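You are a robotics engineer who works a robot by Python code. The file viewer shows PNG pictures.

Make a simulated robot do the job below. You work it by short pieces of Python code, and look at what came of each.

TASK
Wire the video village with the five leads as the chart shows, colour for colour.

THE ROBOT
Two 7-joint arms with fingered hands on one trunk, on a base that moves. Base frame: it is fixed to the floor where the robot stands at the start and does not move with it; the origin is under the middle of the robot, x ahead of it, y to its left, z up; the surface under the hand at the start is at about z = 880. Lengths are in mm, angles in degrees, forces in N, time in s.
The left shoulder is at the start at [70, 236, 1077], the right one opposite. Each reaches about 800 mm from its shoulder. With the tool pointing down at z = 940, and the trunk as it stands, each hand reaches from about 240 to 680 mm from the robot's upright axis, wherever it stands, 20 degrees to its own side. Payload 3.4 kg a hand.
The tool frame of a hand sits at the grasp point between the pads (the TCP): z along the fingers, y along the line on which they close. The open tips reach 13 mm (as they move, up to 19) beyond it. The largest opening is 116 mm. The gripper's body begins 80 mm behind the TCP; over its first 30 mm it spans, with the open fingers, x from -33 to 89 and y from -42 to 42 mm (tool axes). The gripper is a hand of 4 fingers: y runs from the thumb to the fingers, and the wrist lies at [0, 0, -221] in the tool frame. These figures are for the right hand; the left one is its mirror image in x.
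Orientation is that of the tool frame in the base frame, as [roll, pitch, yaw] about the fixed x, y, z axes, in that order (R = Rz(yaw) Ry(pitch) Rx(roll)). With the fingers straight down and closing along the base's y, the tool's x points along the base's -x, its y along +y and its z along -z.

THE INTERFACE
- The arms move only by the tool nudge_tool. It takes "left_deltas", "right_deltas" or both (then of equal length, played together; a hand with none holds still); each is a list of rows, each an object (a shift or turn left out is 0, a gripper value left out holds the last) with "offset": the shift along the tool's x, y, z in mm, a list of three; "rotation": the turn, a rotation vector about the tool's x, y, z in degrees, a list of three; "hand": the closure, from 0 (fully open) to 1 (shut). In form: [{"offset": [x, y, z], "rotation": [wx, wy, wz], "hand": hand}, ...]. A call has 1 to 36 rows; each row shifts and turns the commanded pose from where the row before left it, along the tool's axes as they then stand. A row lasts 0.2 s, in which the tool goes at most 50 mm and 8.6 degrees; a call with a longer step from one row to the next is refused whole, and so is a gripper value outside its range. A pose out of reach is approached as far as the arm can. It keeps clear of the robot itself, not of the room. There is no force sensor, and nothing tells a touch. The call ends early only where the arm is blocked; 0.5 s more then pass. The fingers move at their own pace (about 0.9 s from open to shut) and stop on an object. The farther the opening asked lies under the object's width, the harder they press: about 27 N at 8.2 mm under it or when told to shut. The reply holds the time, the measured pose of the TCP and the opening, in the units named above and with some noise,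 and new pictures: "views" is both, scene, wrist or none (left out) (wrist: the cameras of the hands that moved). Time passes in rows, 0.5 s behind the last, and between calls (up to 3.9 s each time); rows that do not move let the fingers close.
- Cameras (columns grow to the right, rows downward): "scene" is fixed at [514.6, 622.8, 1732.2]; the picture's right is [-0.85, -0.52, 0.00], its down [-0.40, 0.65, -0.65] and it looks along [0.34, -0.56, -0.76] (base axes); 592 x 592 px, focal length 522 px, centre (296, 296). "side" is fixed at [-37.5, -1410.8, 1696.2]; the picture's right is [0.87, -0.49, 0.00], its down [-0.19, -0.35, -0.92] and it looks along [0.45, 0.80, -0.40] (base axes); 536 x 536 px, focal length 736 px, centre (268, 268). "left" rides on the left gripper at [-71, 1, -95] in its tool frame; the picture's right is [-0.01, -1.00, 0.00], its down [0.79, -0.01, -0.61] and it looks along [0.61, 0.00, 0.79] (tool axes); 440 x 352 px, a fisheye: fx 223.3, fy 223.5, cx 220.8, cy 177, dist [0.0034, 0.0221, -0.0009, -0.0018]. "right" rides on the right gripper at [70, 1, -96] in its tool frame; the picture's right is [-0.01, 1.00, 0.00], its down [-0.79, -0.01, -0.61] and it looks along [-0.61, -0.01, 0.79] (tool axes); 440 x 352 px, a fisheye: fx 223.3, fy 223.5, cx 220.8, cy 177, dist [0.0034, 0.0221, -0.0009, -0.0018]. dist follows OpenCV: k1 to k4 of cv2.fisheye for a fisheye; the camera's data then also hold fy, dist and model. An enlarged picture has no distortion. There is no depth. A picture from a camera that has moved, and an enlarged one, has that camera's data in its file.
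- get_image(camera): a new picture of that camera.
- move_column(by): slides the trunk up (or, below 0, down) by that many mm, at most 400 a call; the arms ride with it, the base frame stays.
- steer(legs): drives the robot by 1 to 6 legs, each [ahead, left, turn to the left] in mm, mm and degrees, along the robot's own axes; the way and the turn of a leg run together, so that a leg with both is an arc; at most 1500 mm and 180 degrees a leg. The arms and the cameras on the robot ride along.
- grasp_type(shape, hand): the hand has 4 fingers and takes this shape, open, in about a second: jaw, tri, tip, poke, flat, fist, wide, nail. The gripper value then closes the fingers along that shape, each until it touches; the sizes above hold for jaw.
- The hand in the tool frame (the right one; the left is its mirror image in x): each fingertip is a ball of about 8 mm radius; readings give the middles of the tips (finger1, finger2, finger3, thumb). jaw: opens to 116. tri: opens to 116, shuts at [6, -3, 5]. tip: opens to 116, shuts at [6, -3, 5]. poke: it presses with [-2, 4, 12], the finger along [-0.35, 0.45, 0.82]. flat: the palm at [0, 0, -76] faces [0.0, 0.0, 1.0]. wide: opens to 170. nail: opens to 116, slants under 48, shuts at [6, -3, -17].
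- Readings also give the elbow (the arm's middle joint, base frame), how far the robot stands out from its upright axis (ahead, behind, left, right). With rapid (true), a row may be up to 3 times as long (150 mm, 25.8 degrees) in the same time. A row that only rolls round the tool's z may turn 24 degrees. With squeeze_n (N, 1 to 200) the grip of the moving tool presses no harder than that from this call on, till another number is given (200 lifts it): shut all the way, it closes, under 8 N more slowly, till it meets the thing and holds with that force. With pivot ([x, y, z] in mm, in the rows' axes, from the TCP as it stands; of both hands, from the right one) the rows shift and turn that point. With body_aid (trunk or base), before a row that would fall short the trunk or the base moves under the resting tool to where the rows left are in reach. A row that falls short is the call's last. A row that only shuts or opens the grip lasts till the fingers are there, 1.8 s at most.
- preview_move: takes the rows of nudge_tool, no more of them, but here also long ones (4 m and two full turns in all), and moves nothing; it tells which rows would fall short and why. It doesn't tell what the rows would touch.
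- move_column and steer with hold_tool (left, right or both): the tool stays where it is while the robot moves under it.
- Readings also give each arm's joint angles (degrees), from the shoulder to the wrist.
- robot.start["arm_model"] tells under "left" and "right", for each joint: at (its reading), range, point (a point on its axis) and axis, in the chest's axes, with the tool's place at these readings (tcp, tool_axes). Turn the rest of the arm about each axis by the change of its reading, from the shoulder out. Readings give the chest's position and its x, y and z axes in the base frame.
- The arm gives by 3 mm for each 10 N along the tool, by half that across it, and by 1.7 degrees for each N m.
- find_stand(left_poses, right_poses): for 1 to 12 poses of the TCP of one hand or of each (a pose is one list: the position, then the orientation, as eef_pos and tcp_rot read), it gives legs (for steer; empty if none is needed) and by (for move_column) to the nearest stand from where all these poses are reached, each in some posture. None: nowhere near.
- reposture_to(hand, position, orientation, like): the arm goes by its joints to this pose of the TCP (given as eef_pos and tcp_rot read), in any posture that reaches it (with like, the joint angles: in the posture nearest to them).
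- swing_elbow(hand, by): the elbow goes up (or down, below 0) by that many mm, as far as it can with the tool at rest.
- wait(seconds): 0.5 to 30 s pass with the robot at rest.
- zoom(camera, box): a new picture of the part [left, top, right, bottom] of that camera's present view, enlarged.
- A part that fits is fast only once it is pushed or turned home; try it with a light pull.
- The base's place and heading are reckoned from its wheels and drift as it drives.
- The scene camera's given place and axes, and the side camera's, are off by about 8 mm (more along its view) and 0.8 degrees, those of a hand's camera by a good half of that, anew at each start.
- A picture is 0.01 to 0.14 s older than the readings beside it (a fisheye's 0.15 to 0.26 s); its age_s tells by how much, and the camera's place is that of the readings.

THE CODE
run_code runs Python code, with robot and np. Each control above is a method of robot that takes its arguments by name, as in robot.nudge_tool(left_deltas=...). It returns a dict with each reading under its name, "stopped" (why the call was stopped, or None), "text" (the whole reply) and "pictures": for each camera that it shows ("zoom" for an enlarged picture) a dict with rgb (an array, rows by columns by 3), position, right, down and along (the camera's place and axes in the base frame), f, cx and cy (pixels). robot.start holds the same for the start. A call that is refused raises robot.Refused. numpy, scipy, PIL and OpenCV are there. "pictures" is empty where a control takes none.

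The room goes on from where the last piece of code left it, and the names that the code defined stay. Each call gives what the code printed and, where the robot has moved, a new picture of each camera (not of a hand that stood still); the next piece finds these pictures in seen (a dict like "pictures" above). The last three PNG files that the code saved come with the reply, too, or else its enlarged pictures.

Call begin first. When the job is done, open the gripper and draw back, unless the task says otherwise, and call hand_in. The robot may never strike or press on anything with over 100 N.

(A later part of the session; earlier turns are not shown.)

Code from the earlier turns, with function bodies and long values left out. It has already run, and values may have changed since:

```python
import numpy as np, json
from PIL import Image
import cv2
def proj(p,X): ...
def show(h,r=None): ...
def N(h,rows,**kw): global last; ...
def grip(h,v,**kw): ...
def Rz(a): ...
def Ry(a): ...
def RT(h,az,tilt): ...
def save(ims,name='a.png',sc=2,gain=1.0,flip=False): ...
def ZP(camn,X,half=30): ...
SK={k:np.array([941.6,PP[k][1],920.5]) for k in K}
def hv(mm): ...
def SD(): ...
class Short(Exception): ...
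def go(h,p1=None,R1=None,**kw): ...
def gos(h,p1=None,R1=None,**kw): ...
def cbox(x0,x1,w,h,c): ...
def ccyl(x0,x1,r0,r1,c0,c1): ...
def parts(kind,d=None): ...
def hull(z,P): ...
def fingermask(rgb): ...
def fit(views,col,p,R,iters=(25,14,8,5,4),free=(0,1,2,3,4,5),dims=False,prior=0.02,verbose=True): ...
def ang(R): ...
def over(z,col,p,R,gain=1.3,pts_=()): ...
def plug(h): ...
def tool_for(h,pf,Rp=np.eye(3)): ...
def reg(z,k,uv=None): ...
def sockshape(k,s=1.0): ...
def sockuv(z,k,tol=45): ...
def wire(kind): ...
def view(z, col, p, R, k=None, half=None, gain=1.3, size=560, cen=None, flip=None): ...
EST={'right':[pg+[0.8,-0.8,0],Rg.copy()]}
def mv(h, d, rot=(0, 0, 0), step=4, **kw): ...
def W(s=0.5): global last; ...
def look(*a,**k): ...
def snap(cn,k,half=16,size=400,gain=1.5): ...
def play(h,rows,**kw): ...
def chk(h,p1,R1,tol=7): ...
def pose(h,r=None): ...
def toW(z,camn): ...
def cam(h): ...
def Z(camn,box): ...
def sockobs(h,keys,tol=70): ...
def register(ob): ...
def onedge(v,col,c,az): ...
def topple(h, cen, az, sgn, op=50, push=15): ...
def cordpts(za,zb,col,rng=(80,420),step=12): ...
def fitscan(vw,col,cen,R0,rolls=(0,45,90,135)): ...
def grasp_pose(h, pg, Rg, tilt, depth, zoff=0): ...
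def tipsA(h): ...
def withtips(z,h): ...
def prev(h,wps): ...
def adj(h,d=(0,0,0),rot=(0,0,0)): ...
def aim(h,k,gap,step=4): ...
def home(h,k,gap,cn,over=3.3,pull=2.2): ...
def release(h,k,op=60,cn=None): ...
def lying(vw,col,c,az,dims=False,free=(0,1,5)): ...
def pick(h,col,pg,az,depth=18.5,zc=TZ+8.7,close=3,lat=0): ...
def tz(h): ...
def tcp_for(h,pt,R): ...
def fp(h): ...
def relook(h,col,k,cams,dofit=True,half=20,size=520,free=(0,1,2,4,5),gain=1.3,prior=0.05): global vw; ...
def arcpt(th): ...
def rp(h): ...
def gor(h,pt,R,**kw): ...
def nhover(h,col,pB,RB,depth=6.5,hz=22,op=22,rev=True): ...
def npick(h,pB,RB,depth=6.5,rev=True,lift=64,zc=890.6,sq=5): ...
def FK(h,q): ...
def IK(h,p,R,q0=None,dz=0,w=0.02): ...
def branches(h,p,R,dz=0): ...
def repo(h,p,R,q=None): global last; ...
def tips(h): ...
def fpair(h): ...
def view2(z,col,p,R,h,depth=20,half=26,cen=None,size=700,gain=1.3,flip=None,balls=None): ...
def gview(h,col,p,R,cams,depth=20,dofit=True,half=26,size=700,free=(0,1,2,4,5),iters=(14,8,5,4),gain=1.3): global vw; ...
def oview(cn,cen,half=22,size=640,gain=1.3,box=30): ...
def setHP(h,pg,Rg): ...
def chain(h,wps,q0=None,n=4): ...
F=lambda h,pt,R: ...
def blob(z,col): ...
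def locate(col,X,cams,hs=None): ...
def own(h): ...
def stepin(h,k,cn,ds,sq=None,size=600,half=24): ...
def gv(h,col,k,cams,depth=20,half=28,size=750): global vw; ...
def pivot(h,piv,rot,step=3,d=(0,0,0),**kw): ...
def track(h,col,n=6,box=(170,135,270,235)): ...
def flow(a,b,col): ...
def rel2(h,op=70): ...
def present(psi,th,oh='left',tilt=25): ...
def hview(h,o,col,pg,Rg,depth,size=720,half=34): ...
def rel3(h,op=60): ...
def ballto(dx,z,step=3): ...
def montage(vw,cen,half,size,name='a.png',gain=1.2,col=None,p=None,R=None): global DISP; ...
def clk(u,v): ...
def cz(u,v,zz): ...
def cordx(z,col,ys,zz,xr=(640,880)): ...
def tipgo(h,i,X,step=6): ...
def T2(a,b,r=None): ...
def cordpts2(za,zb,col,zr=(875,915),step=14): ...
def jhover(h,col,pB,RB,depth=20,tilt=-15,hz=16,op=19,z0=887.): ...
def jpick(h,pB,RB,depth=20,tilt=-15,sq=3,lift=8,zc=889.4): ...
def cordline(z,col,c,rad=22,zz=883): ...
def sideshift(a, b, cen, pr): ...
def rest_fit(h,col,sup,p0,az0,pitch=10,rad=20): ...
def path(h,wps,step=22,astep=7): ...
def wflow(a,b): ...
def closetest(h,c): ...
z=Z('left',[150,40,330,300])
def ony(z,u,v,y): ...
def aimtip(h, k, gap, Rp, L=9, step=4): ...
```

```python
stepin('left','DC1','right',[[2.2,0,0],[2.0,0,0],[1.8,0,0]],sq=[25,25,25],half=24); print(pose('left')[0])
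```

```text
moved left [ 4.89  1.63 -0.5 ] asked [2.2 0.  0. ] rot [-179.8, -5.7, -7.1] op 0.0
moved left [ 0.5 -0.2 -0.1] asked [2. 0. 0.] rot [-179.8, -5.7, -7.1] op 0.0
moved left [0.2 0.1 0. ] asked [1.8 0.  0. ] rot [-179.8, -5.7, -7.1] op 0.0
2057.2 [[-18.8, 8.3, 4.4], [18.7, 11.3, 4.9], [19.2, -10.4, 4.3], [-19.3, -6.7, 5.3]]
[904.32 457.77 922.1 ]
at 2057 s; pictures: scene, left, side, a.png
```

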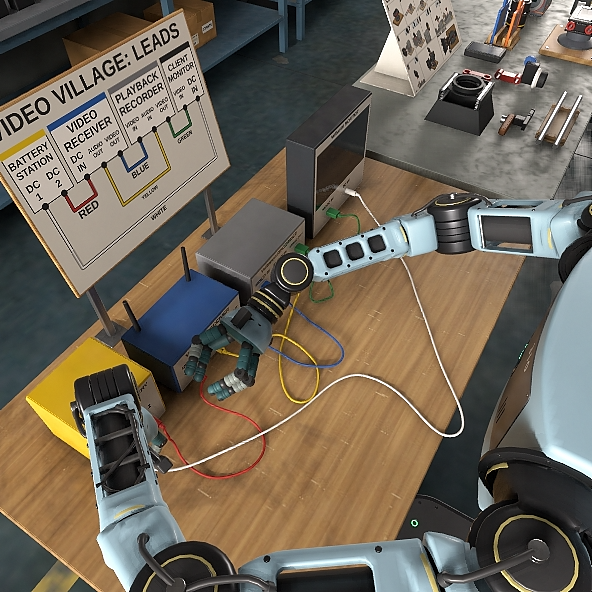

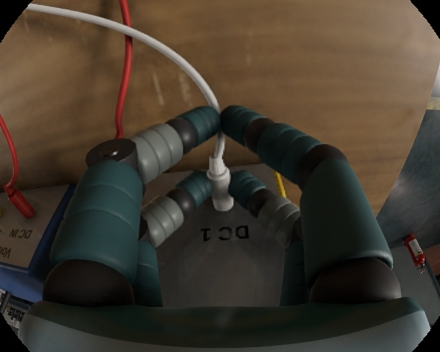

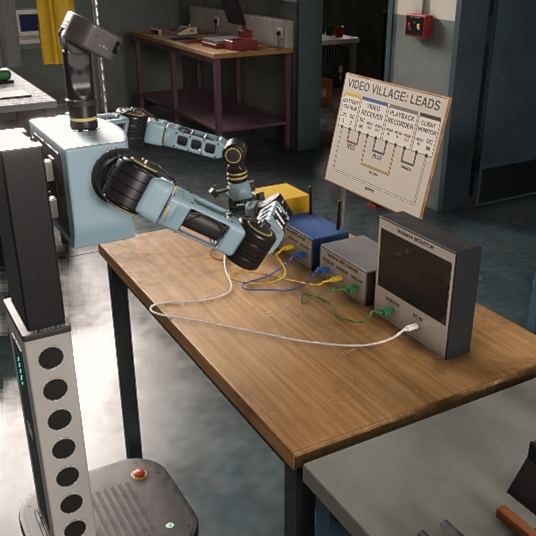

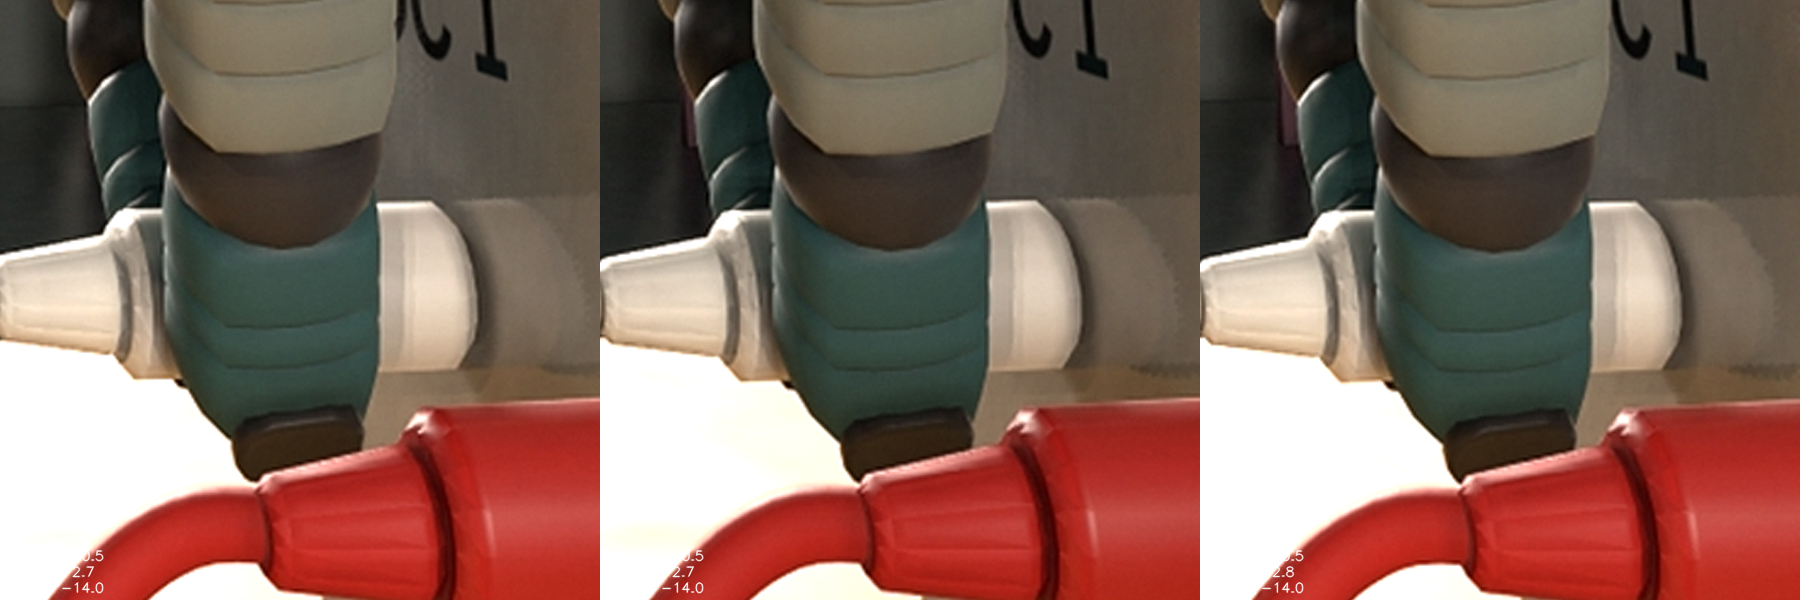

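```python
stepin('left','DC1','right',[[-5.4,0,0],[-2.2,0,0],[2.6,0,0]],sq=[24,24,24],half=24); print(pose('left')[0])
```

```text
moved left [-0.6 -0.1  0. ] asked [-5.4  0.   0. ] rot [-179.7, -5.9, -7.1] op 0.0
moved left [-0.5  0.3 -1. ] asked [-2.2  0.   0. ] rot [-179.7, -6.0, -7.1] op 0.0
moved left [ 0.4  0.2 -0.1] asked [2.6 0.  0. ] rot [-179.8, -5.9, -7.2] op 0.0
2061.8 [[-18.8, 8.3, 4.4], [19.2, 11.5, 5.2], [19.2, -10.4, 4.3], [-19.3, -6.7, 5.3]]
[903.52 458.16 921.  ]
at 2062 s; pictures: scene, side, a.png
```

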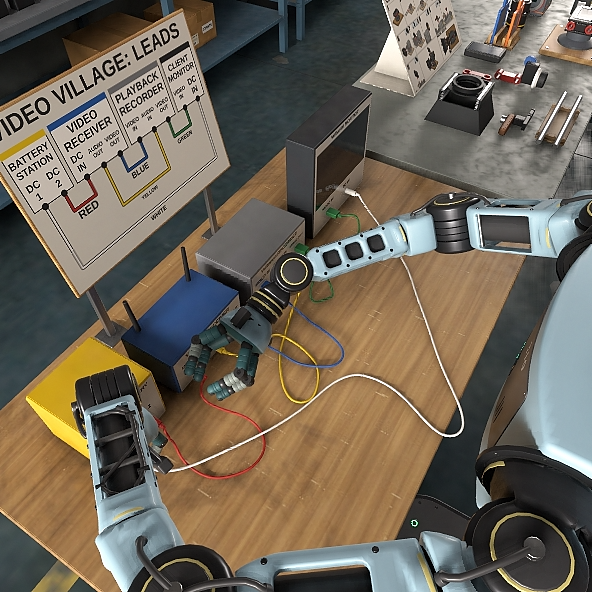

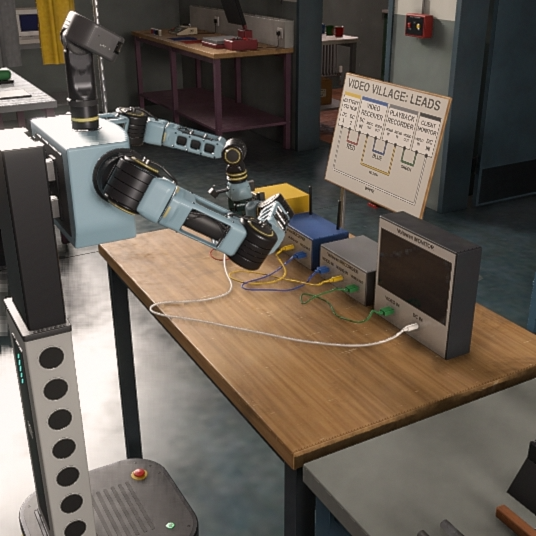

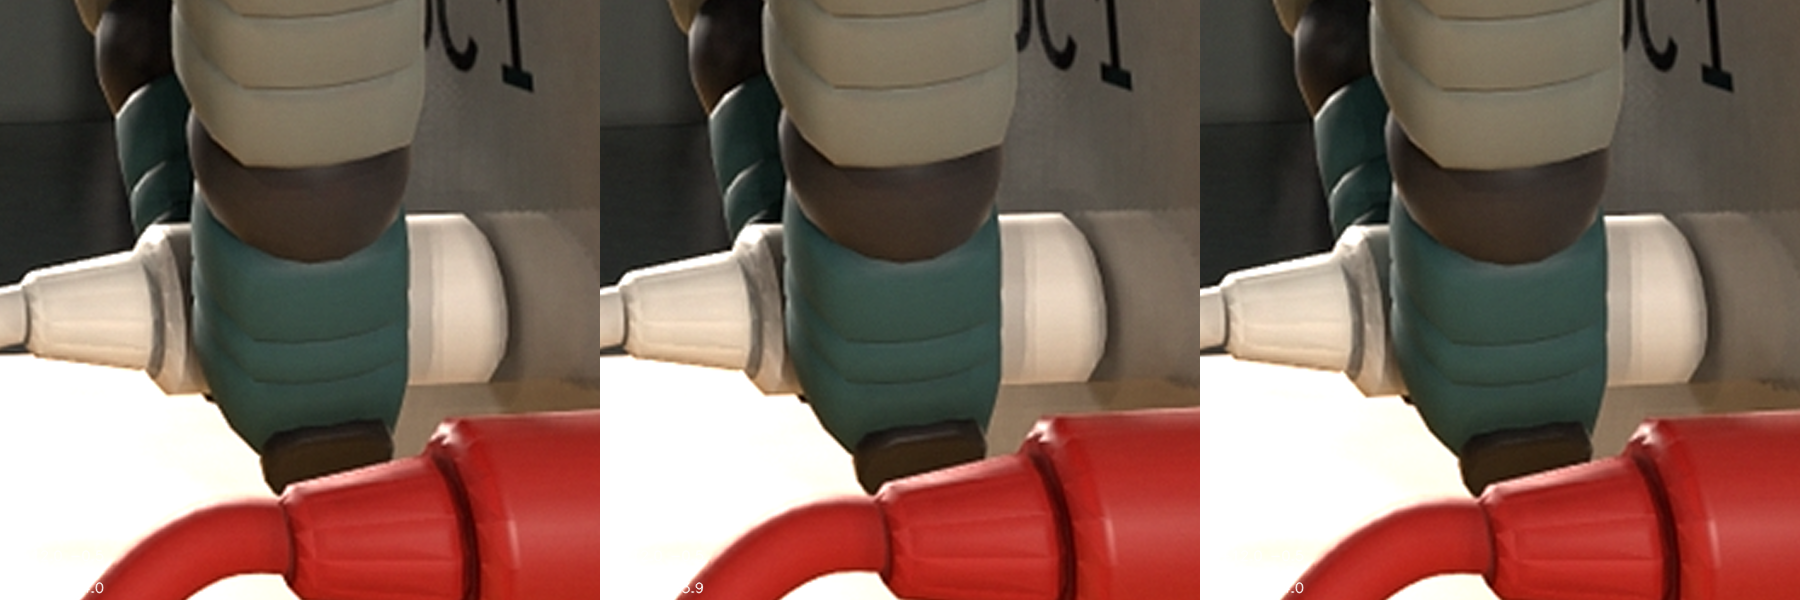

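```python
EST.pop('left',None)
N('left',[{'hand':hv(w)} for w in (14,22,28,34)],squeeze_n=200); W(0.6)
mv('left',[-7,0,22],step=5); mv('left',[-30,0,55],step=12); W(0.6)
cen=SK['DC1']-[14,0,0]
Image.fromarray(np.hstack([oview('right',cen,26,600),oview('left',cen,30,600,box=40)])).save('a.png')
```

```text
moved left [-7.5   0.45 23.2 ] asked [-7.  0. 22.] rot [-179.7, -6.0, -7.3] op 33.7
moved left [-30.1   -0.18  55.1 ] asked [-30.   0.  55.] rot [-179.7, -6.1, -7.2] op 33.7
at 2068 s; pictures: scene, left, side, a.png
```

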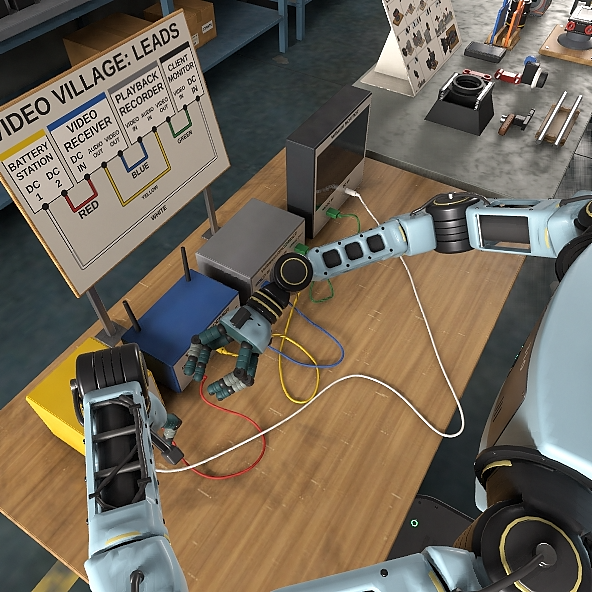

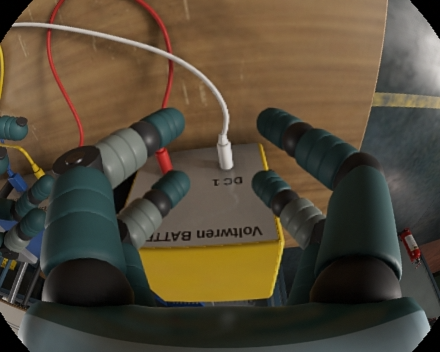

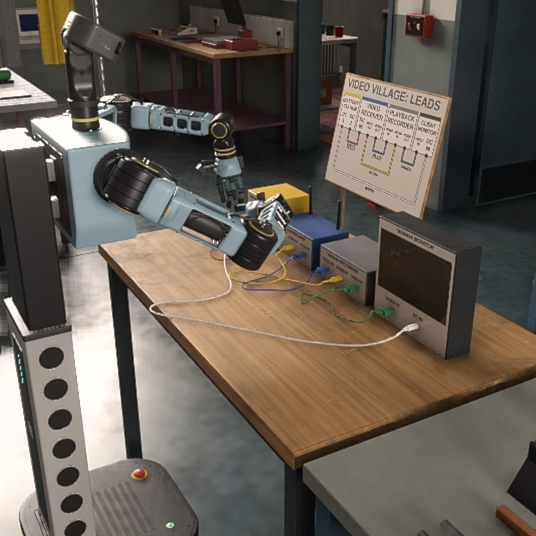

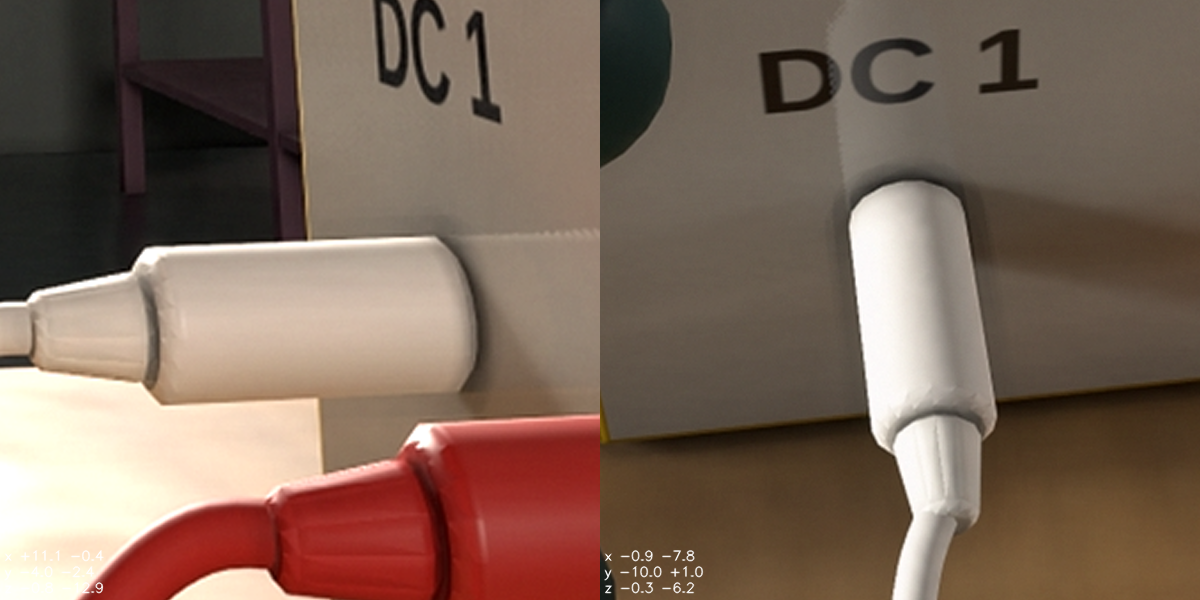

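```python
path('left',[(np.array([790,500,1070.]),RT('left',0,5)),(np.array([700,720,1090.]),RT('left',25,5))],step=35); grip('left',0)
ims={}
def shot(keys):
    W(0.7)
    for k in keys:
        im=oview('right',SK[k]-[12,0,0],26,380,box=30).copy(); cv2.putText(im,k,(8,24),cv2.FONT_HERSHEY_SIMPLEX,0.8,(0,255,255),2); ims[k]=im
go('right',[858,300,1015],RT('right',82,66)); shot(['DC1','DC2'])
wr=[(np.array([858,130,1015.]),RT('right',80,66))]; chain('right',wr); path('right',wr,step=30); shot(['rxDC','rxA'])
wr=[(np.array([855,20,1015.]),RT('right',74,62))]; chain('right',wr); path('right',wr,step=30); shot(['rxV'])
show('right')
Image.fromarray(np.hstack([ims[k] for k in ['DC1','DC2','rxDC','rxA','rxV']])).save('a.png')
chain('right',[(np.array([850,-110,1015.]),RT('right',62,55)),(np.array([830,-230,1010.]),RT('right',45,45))])
```

```text
[ 858.  130. 1015.] [  44.   47.  -54.   92.  118.  -49. -156.] err 0.0 margin 16 elb [ 563. -227. 1116.]
[ 855.   20. 1015.] [  35.   60.  -43.   94.  121.  -54. -159.] err 0.0 margin 13 elb [ 515. -271. 1137.]
right [853.5, 21.9, 1012.6] [179.5, 62.4, -106.8] op 36.0 J [46.6, 65.0, -59.4, 95.6, 131.6, -48.0, -164.5] elb [517.6, -282.2, 1167.2] stop None
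[ 850. -110. 1015.] [  27.   77.  -38.   94.  130.  -52. -162.] err 0.0 margin 9 elb [ 467. -308. 1193.]
[ 830. -230. 1010.] [  20.   94.  -39.   93.  137.  -45. -158.] err 0.1 margin 12 elb [ 431. -320. 1262.]
at 2079 s; pictures: scene, right, left, side, a.png
```

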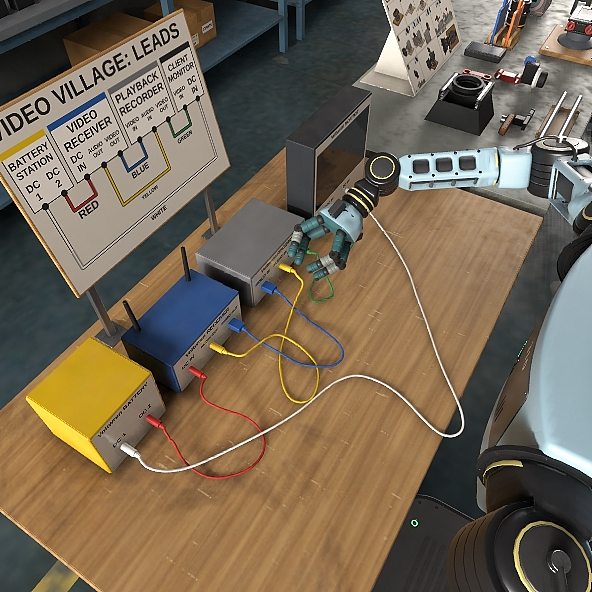

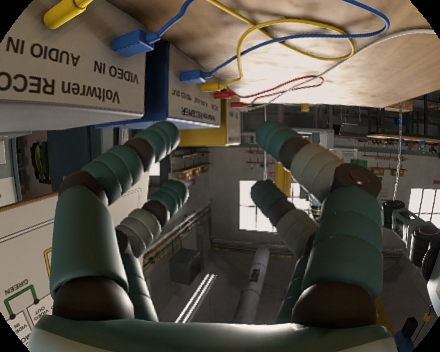

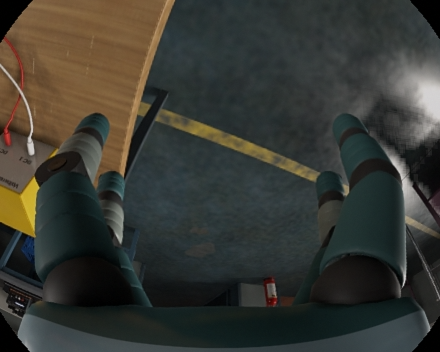

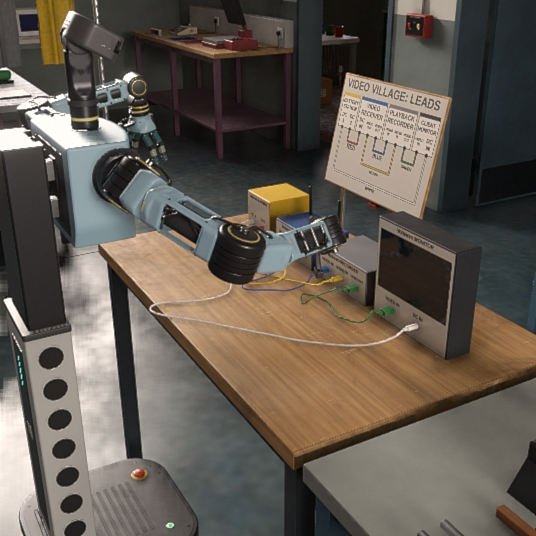

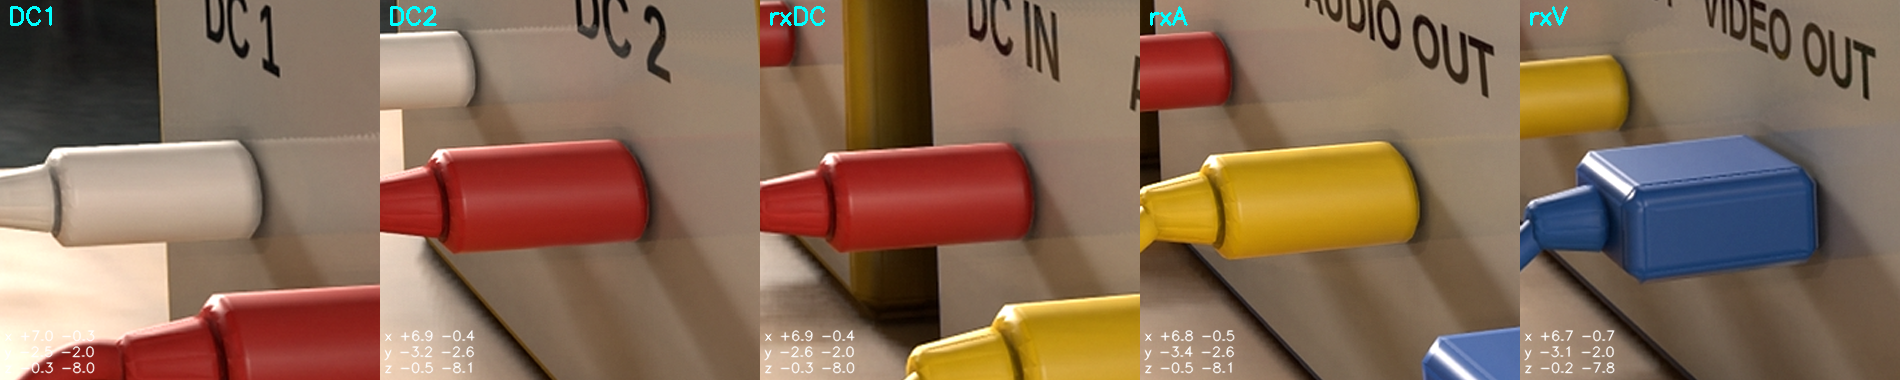

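```python
wr=[(np.array([810,0,1060.]),RT('right',25,25)),(np.array([820,40,1055.]),RT('right',-45,30)),(np.array([850,85,1025.]),RT('right',-80,56))]
chain('right',wr+[(np.array([850,-20,1020.]),RT('right',-80,58)),(np.array([850,-150,1020.]),RT('right',-80,58))])
path('right',wr,step=30); shot(['rcVin','rcA'])
path('right',[(np.array([850,-20,1020.]),RT('right',-80,58))],step=30); shot(['rcVout'])
path('right',[(np.array([850,-150,1020.]),RT('right',-80,58))],step=30); shot(['monV','monDC'])
Image.fromarray(np.hstack([ims[k] for k in ['rcVin','rcA','rcVout','monV','monDC']])).save('a.png')
```

```text
[ 810.    0. 1060.] [ 68.  65. -65. 125.  72. -79. -56.] err 0.1 margin 19 elb [ 545. -281. 1212.]
[ 820.   40. 1055.] [  87.   34.  -87.  112.   62. -107.   29.] err 0.0 margin 8 elb [ 651. -173. 1239.]
[ 850.   85. 1025.] [  97.  -10. -123.   61.   83. -111.   55.] err 0.1 margin 4 elb [ 672.   27. 1270.]
[ 850.  -20. 1020.] [ 105.    5. -132.   81.   84. -104.   59.] err 0.0 margin 7 elb [ 677.  -48. 1305.]
[ 850. -150. 1020.] [ 107.   29. -134.   95.   68. -101.   54.] err 0.0 margin 13 elb [ 653. -158. 1306.]
at 2091 s; pictures: scene, right, side, a.png
```

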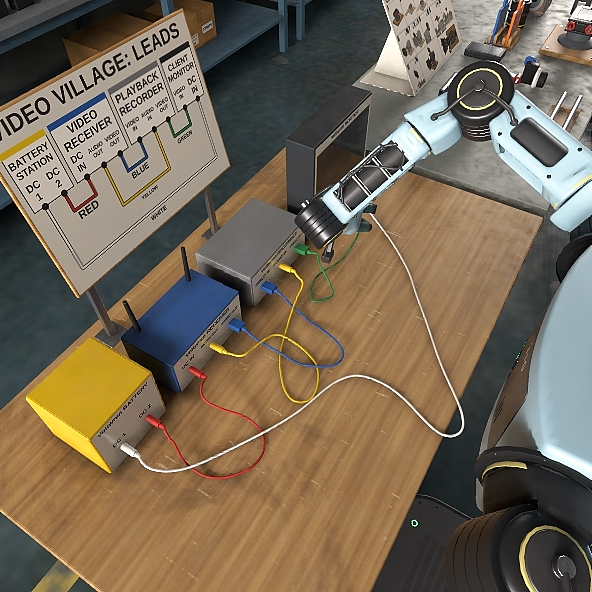

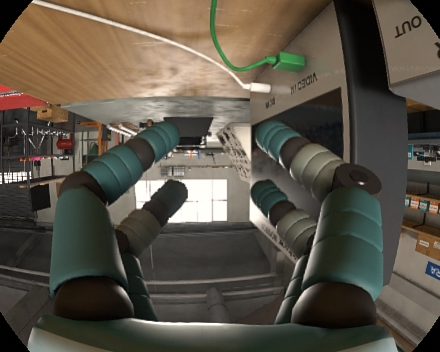

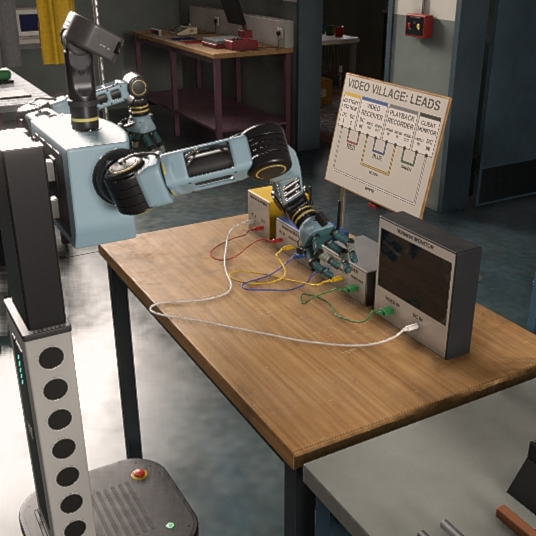

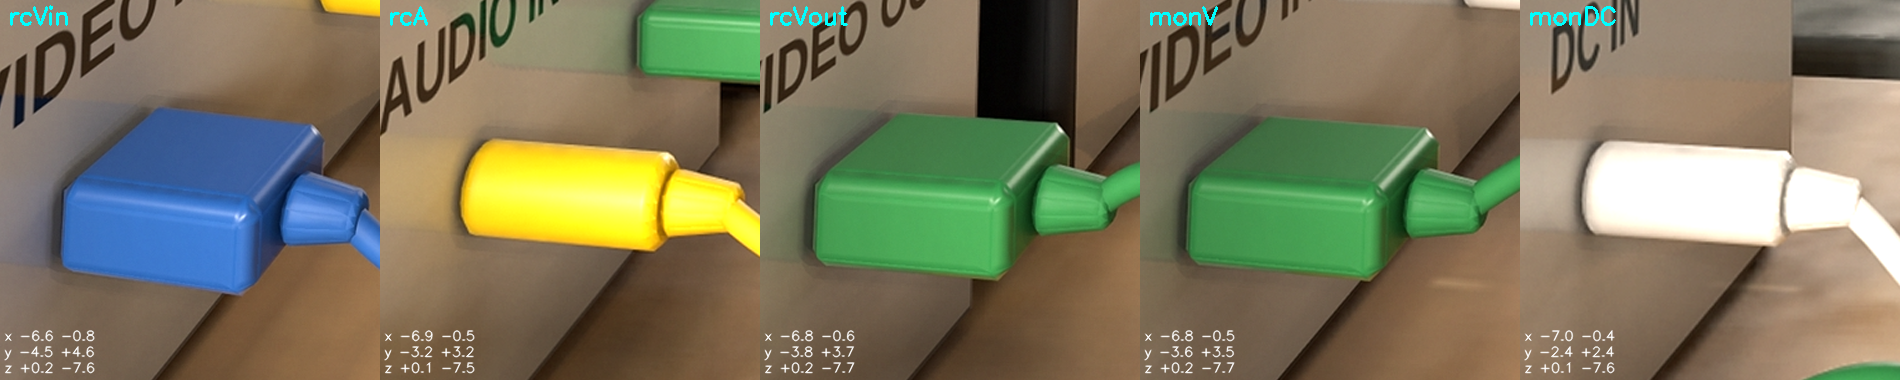

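```python
wr=[(np.array([790,-190,1070.]),RT('right',-60,30)),(np.array([690,-330,1090.]),RT('right',-40,5))]
chain('right',wr); path('right',wr,step=30); grip('right',0,squeeze_n=200); W(3)
show('left'); show('right')
ch=Z('scene',[0,10,260,300]); wi=Z('scene',[20,130,480,530])
save([ch,wi],'a.png',1.5)
s0=robot.start['pictures']['scene']['rgb']; s1=robot.get_image(camera='scene')['pictures']['scene']['rgb']
d0=robot.start['pictures']['side']['rgb']; d1=robot.get_image(camera='side')['pictures']['side']['rgb']
save([s0,s1],'b.png',1.5); save([d0,d1],'c.png',1.5)
```

```text
[ 790. -190. 1070.] [ 119.   73. -119.  122.   68.  -94.   18.] err 0.0 margin 15 elb [ 509. -298. 1289.]
[ 690. -330. 1090.] [ 114.  103. -100.  108.   86. -102.  -45.] err 0.0 margin 13 elb [ 381. -318. 1231.]
left [702.8, 721.7, 1091.4] [-179.9, -4.7, 24.4] op 116.0 J [106.1, 98.9, -93.4, 102.7, 87.9, -98.6, -62.4] elb [387.9, 703.3, 1247.0] stop None
right [687.5, -330.9, 1090.1] [-179.6, 5.3, 139.9] op 115.2 J [130.3, 104.3, -112.6, 108.1, 82.0, -105.1, -45.7] elb [381.3, -316.3, 1218.0] stop None
at 2098 s; pictures: scene, right, side, a.png, b.png, c.png
```

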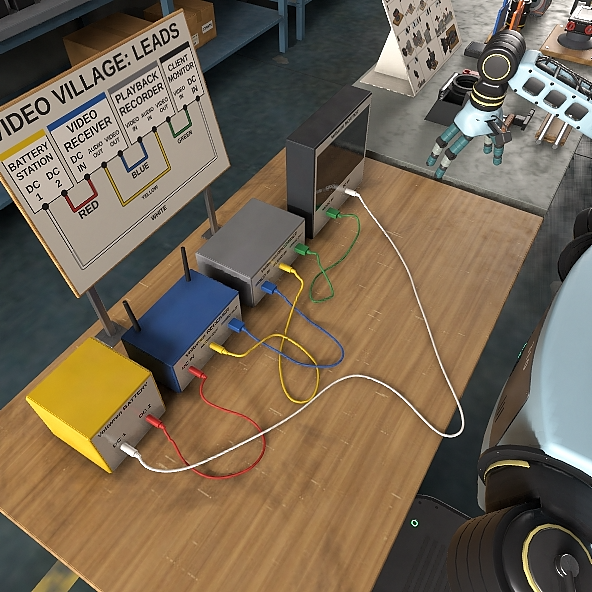

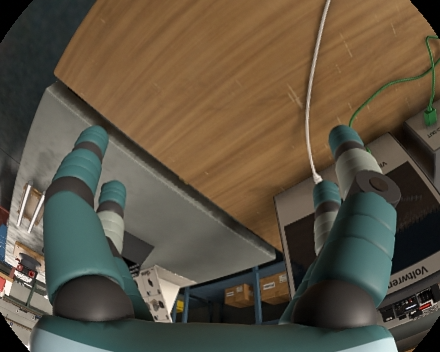

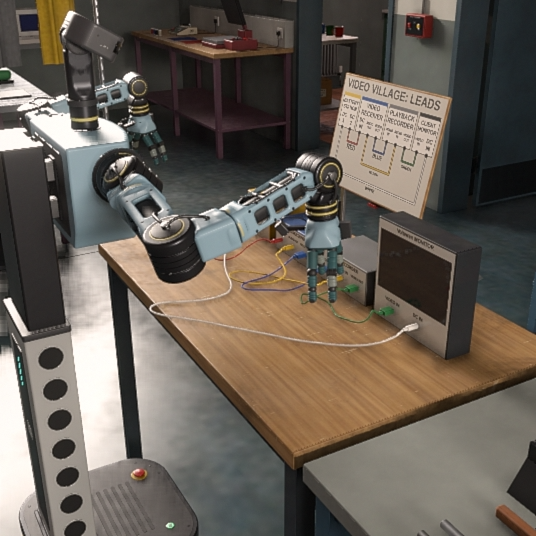

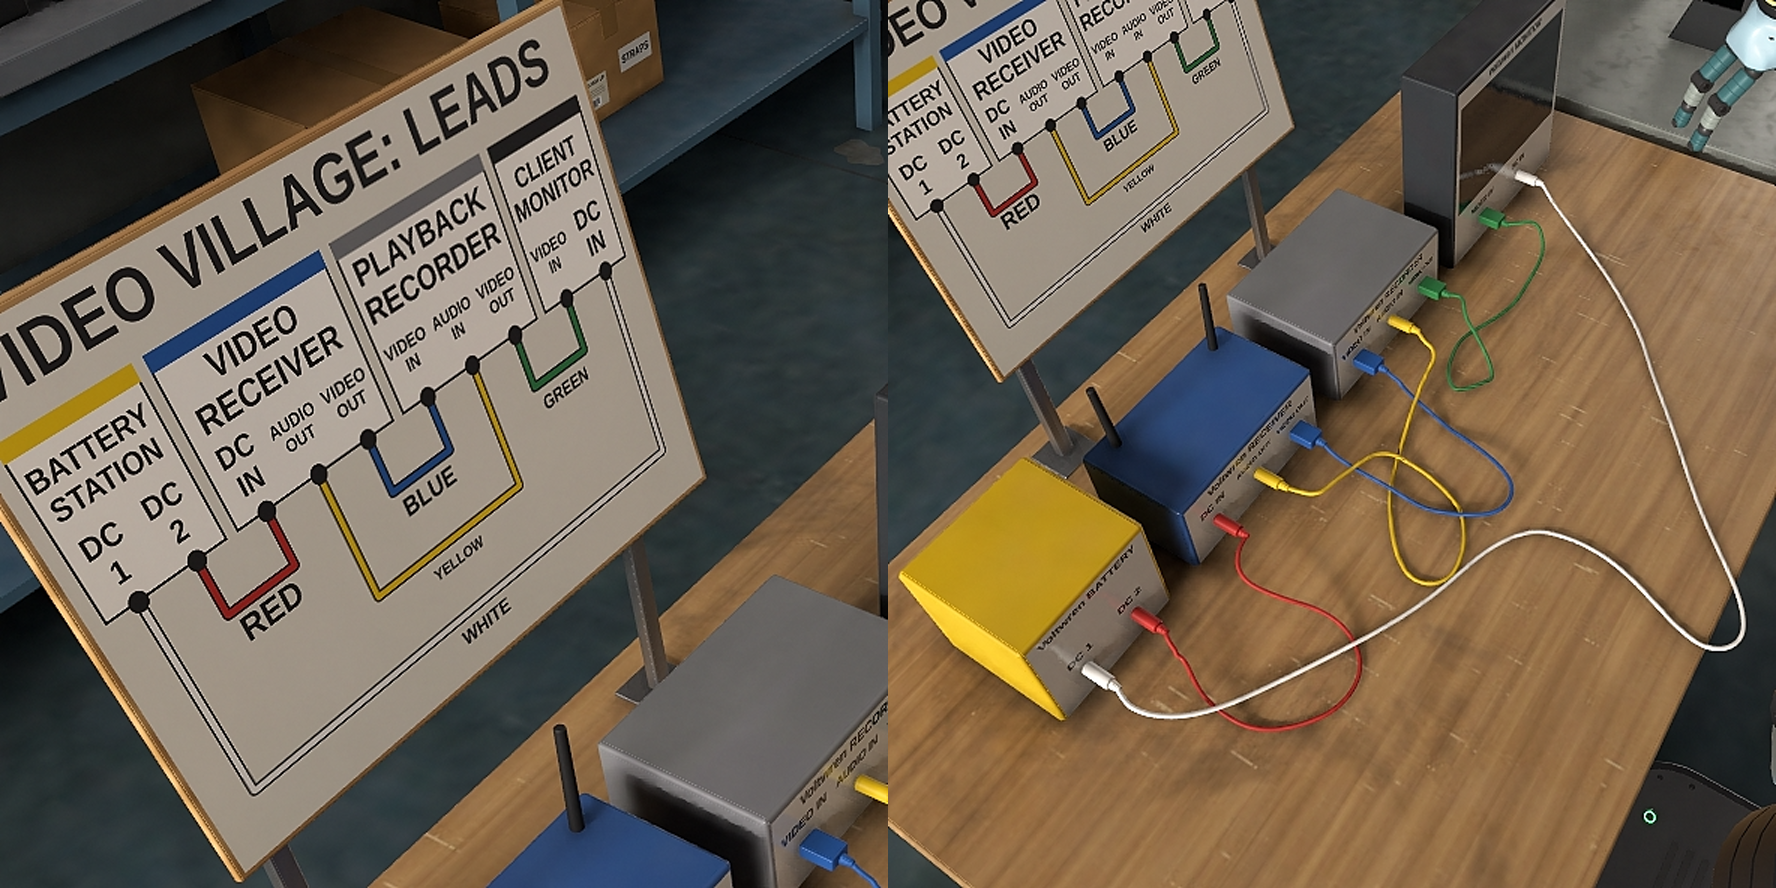

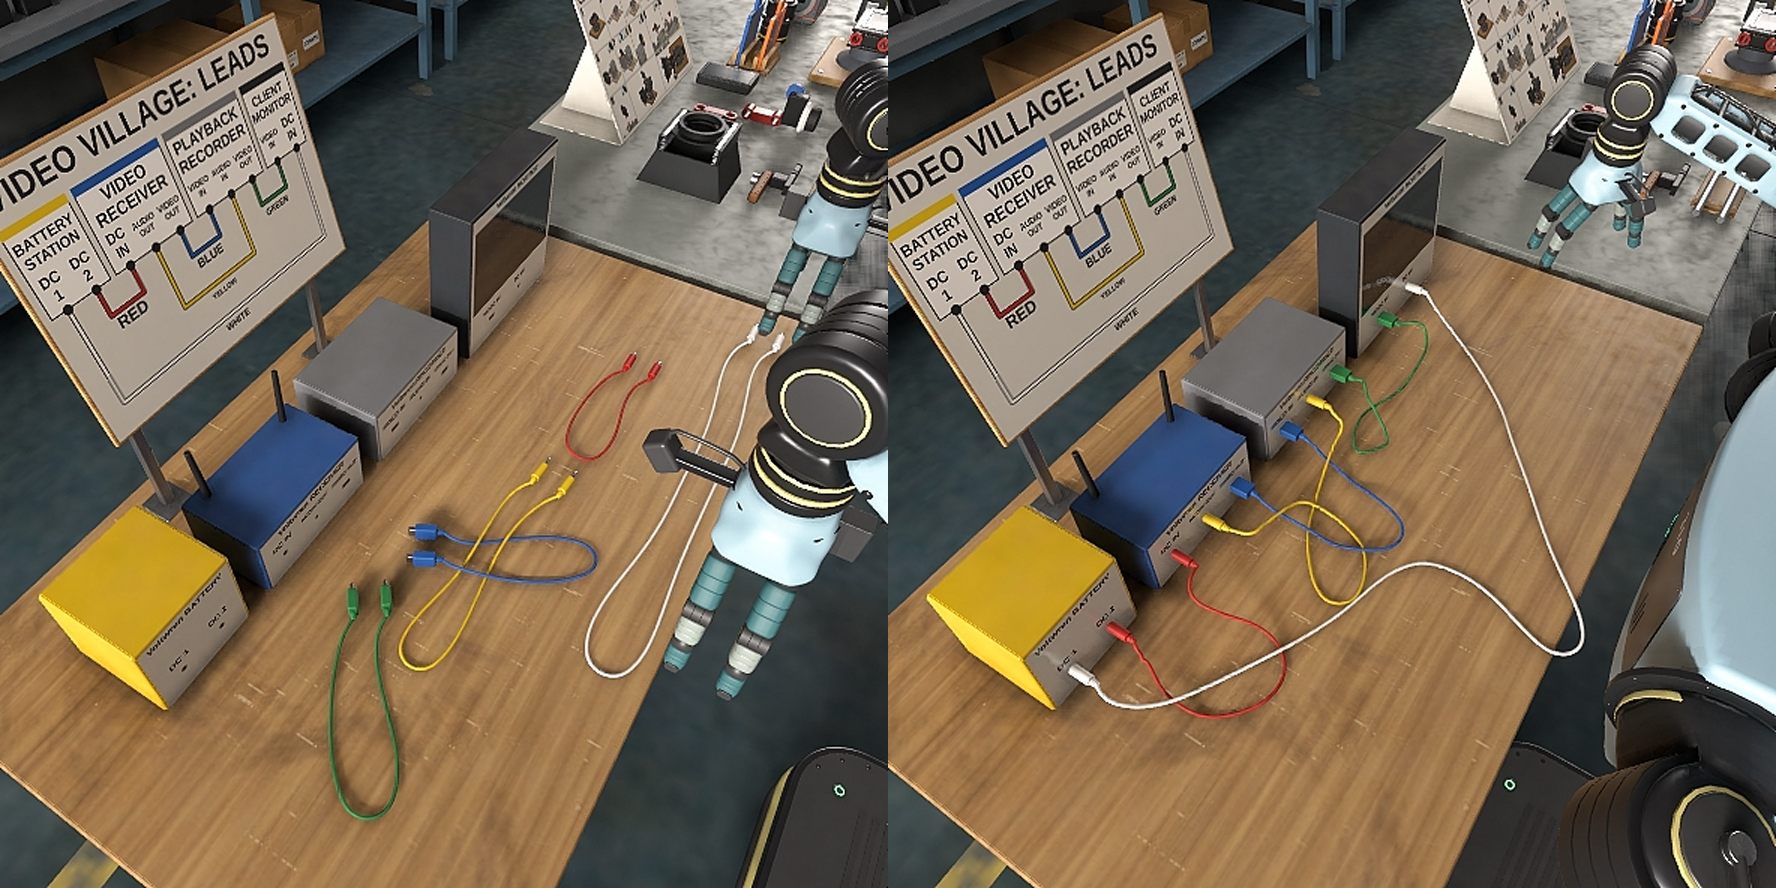

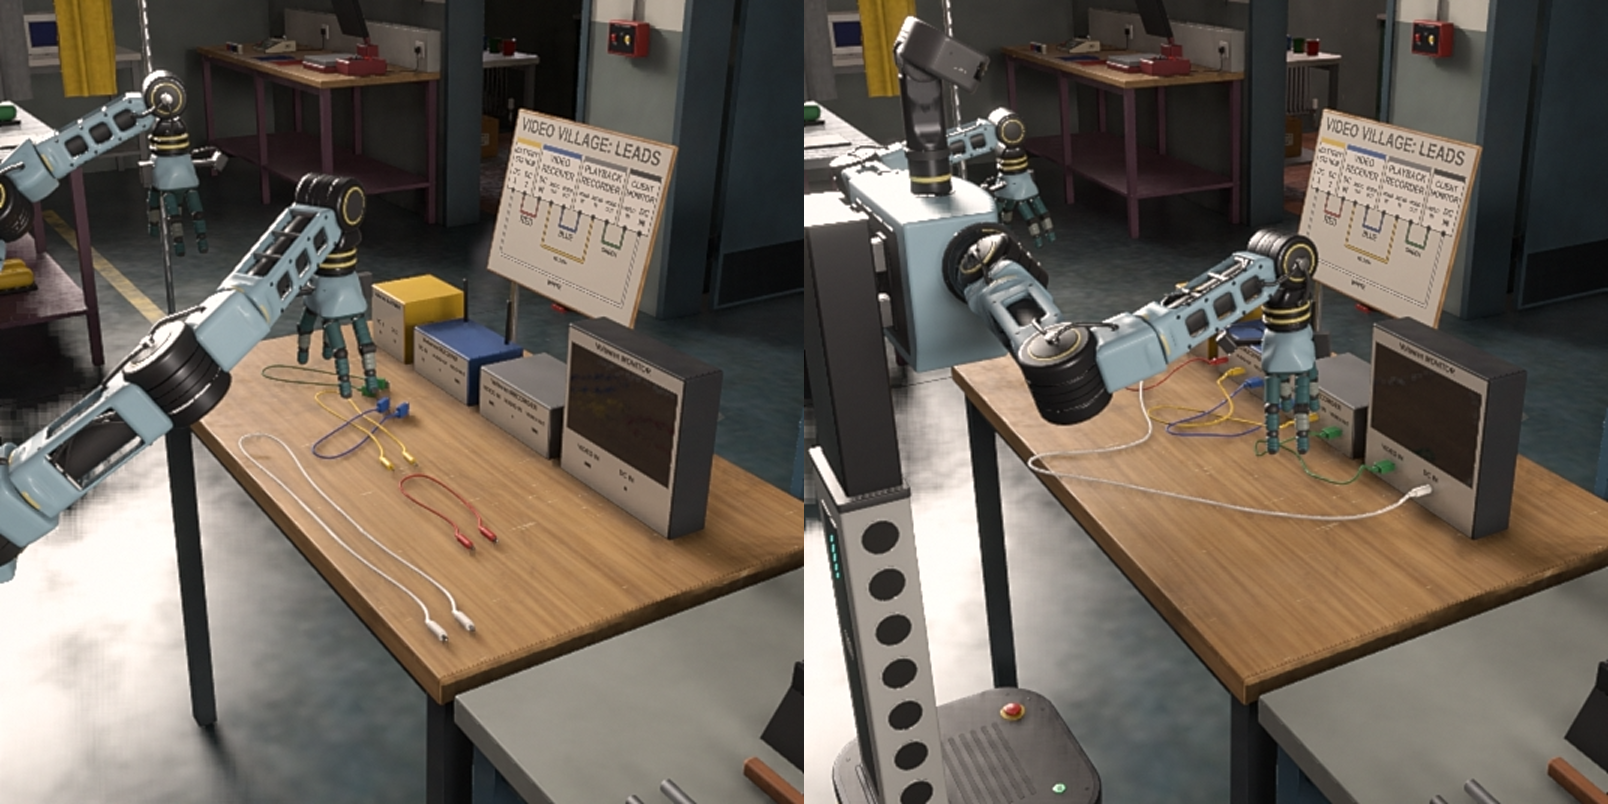

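```python
s=ZP('scene',np.array([600,110,883.]),95)
def grid(s):
    im=cv2.resize(s['rgb'],None,fx=1.5,fy=1.5,interpolation=cv2.INTER_CUBIC)
    for x in range(450,801,50):
        for y in range(-100,301,50):
            u,v=proj(s,np.array([x,y,883.]))*1.5
            if 0<u<im.shape[1] and 0<v<im.shape[0]:
                cv2.circle(im,(int(u),int(v)),2,(0,255,255),-1); cv2.putText(im,'%d,%d'%(x,y),(int(u)+3,int(v)-3),cv2.FONT_HERSHEY_SIMPLEX,0.38,(0,255,255),1,cv2.LINE_AA)
    return im
Image.fromarray(grid(s)).save('a.png')
```

```text
at 2098 s; pictures: a.png
```

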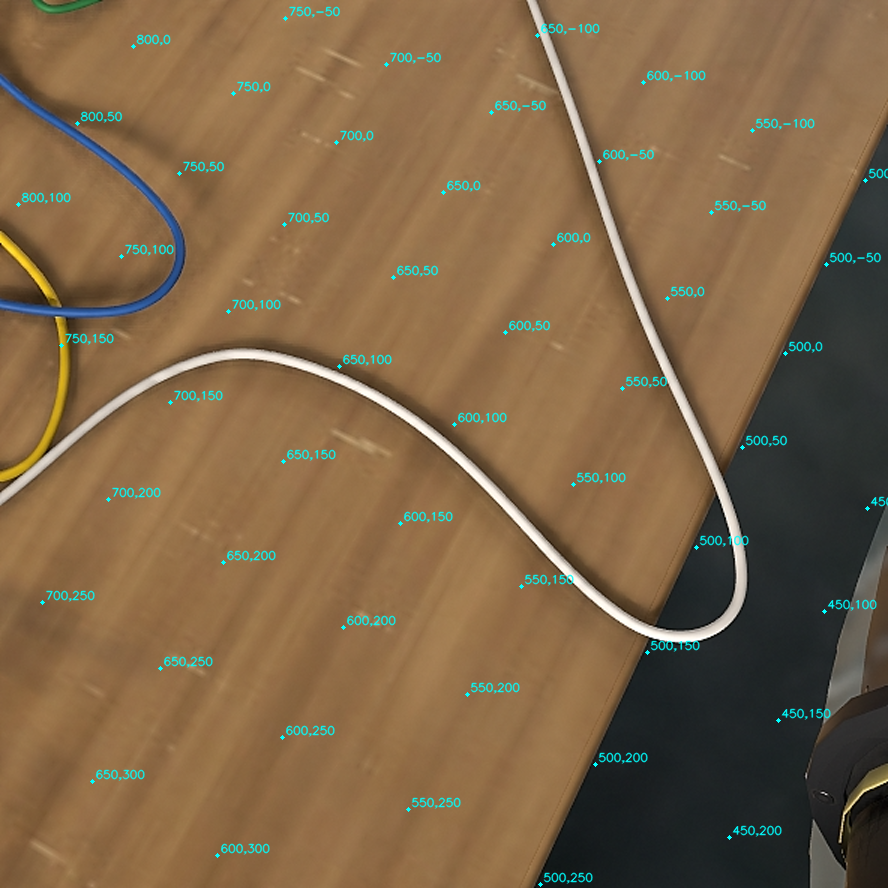

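```python
grip('left',hv(24))
Rs=RT('left',-48,-18)
wl=[F('left',[690,450,1060],RT('left',0,-5)),F('left',[630,130,1000],RT('left',-35,-12)),F('left',[590,-35,930],Rs)]
q=chain('left',wl+[F('left',[590,-35,890],Rs),F('left',[678,42,890],Rs)])
path('left',wl,step=35); W(0.6)
z=ZP('left',np.array([590,-35,883.]),60); print(cordline(z,'white',[590,-35],rad=25))
Image.fromarray(view2(z,None,np.array([590,-35,883.]),Rz(-48),'left',0,45,size=600)).save('a.png'); show('left')
```

```text
[ 671.  450. 1066.] [101.  75. -95. 131. 100. -96. -34.] err 0.0 margin 13 elb [ 496.  683. 1269.]
[ 616.  140. 1008.] [ 95.   3. -98. 104. 104. -87. -27.] err 0.0 margin 12 elb [ 675.  415. 1270.]
[579. -23. 940.] [ 66. -23. -90.  73.  79. -96. -42.] err 46.3 margin 0 elb [ 623.  295. 1155.]
[579. -23. 900.] [ 58. -23. -90.  70.  70. -96. -45.] err 46.6 margin 0 elb [ 606.  295. 1125.]
[667.  54. 900.] [  66.  -23.  -90.   54.   75. -100.  -60.] err 34.0 margin 0 elb [ 621.  295. 1152.]
left [594.0, 36.8, 962.5] [-179.6, 16.0, -43.2] op 23.9 J [86.5, -22.9, -100.2, 74.2, 101.7, -90.4, -37.2] elb [643.3, 298.1, 1225.2] stop None
["left hand out of reach, approached as far as the arm can: row 22 (row 22: the arm would meet the robot's body; short by 5.0 mm and 0.0 degrees)", "left joints allow a turn about the tool's z of: [130.0, -210.0]"]
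Traceback (most recent call last):
  File "code283", line 6, in <module>
    path('left',wl,step=35); W(0.6)
    ~~~~^^^^^^^^^^^^^^^^^^^
  File "code241", line 7, in path
    play(h,rows); chk(h,p,R)
                  ~~~^^^^^^^
  File "code46", line 11, in chk
    show(h); print([l for l in last['text'].split('\n') if ':' not in l or 'short' in l or 'allow' in l]); raise Short(f'{h} short by {e:.1f} mm {a:.1f} deg')
                                                                                                           ^^^^^^^^^^^^^^^^^^^^^^^^^^^^^^^^^^^^^^^^^^^^^^^^^^^
Short: left short by 63.9 mm 5.4 deg
at 2106 s; pictures: scene, left, side
```

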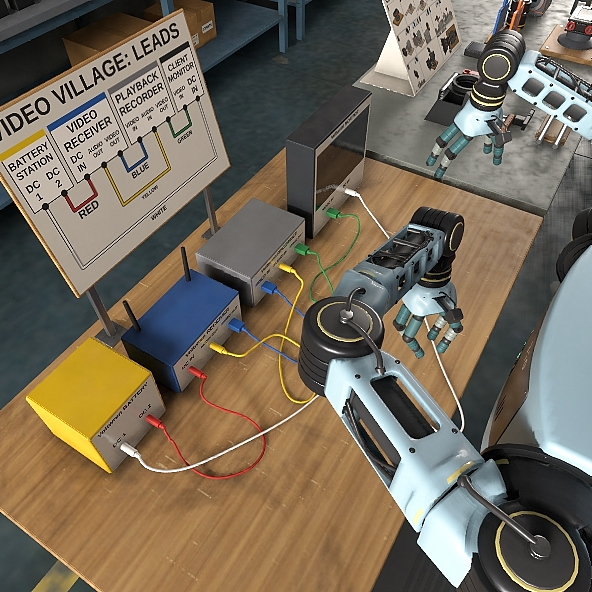

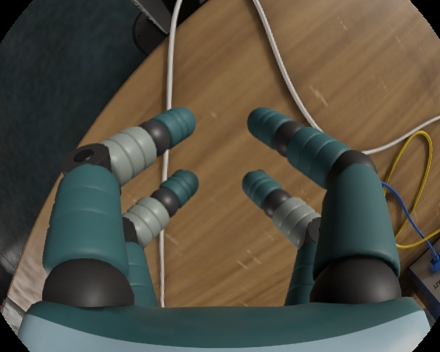

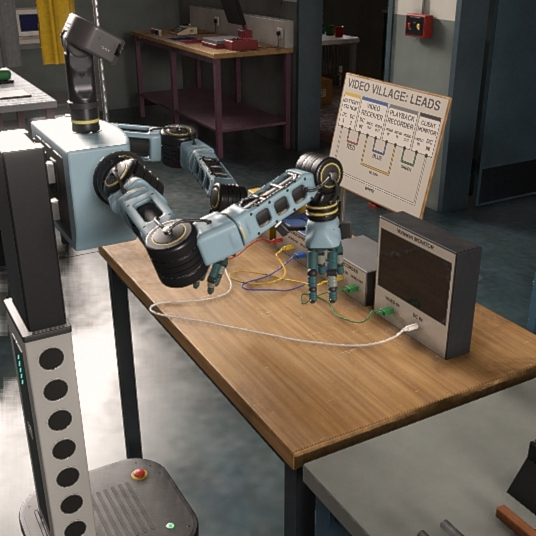

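```python
path('left',[F('left',[640,160,1005],RT('left',-33,-10)),F('left',[700,450,1060],RT('left',0,-3)),(np.array([700,700,1090.]),RT('left',25,5))],step=35); grip('left',0); show('left')
Rs=RT('right',-48,-18); grip('right',hv(24))
wr=[F('right',[660,-180,1000],RT('right',-45,-8)),F('right',[606,-53,930],Rs)]
q=chain('right',wr+[F('right',[606,-53,890],Rs),F('right',[700,32,890],Rs)])
r=prev('right',wr+[F('right',[606,-53,890],Rs),F('right',[700,32,890],Rs)])
```

```text
left [703.5, 702.4, 1088.7] [179.9, -5.0, 24.7] op 115.8 J [98.0, 99.1, -86.1, 106.7, 89.5, -97.3, -58.4] elb [385.1, 705.1, 1249.1] stop None
[ 647. -167. 1007.] [ 108.  100. -111.  129.   94.  -92.  -14.] err 0.0 margin 11 elb [ 394. -321. 1230.]
[595. -41. 940.] [  89.   86. -112.  139.   91.  -72.    8.] err 0.0 margin 5 elb [ 453. -317. 1235.]
[595. -41. 900.] [  77.   83. -108.  135.   85.  -67.    8.] err 0.0 margin 6 elb [ 466. -314. 1224.]
[689.  44. 900.] [ 76.  56. -99. 115.  91. -69.  16.] err 0.0 margin 13 elb [ 579. -254. 1198.]
every row is in reach
right fingertips at the last pose, as now bent (base frame): [[688.0, 74.0, 905.0], [712.0, 46.0, 893.0], [684.0, 22.0, 893.0], [660.0, 48.0, 904.0]]
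at 2114 s; pictures: scene, right, left, side
```

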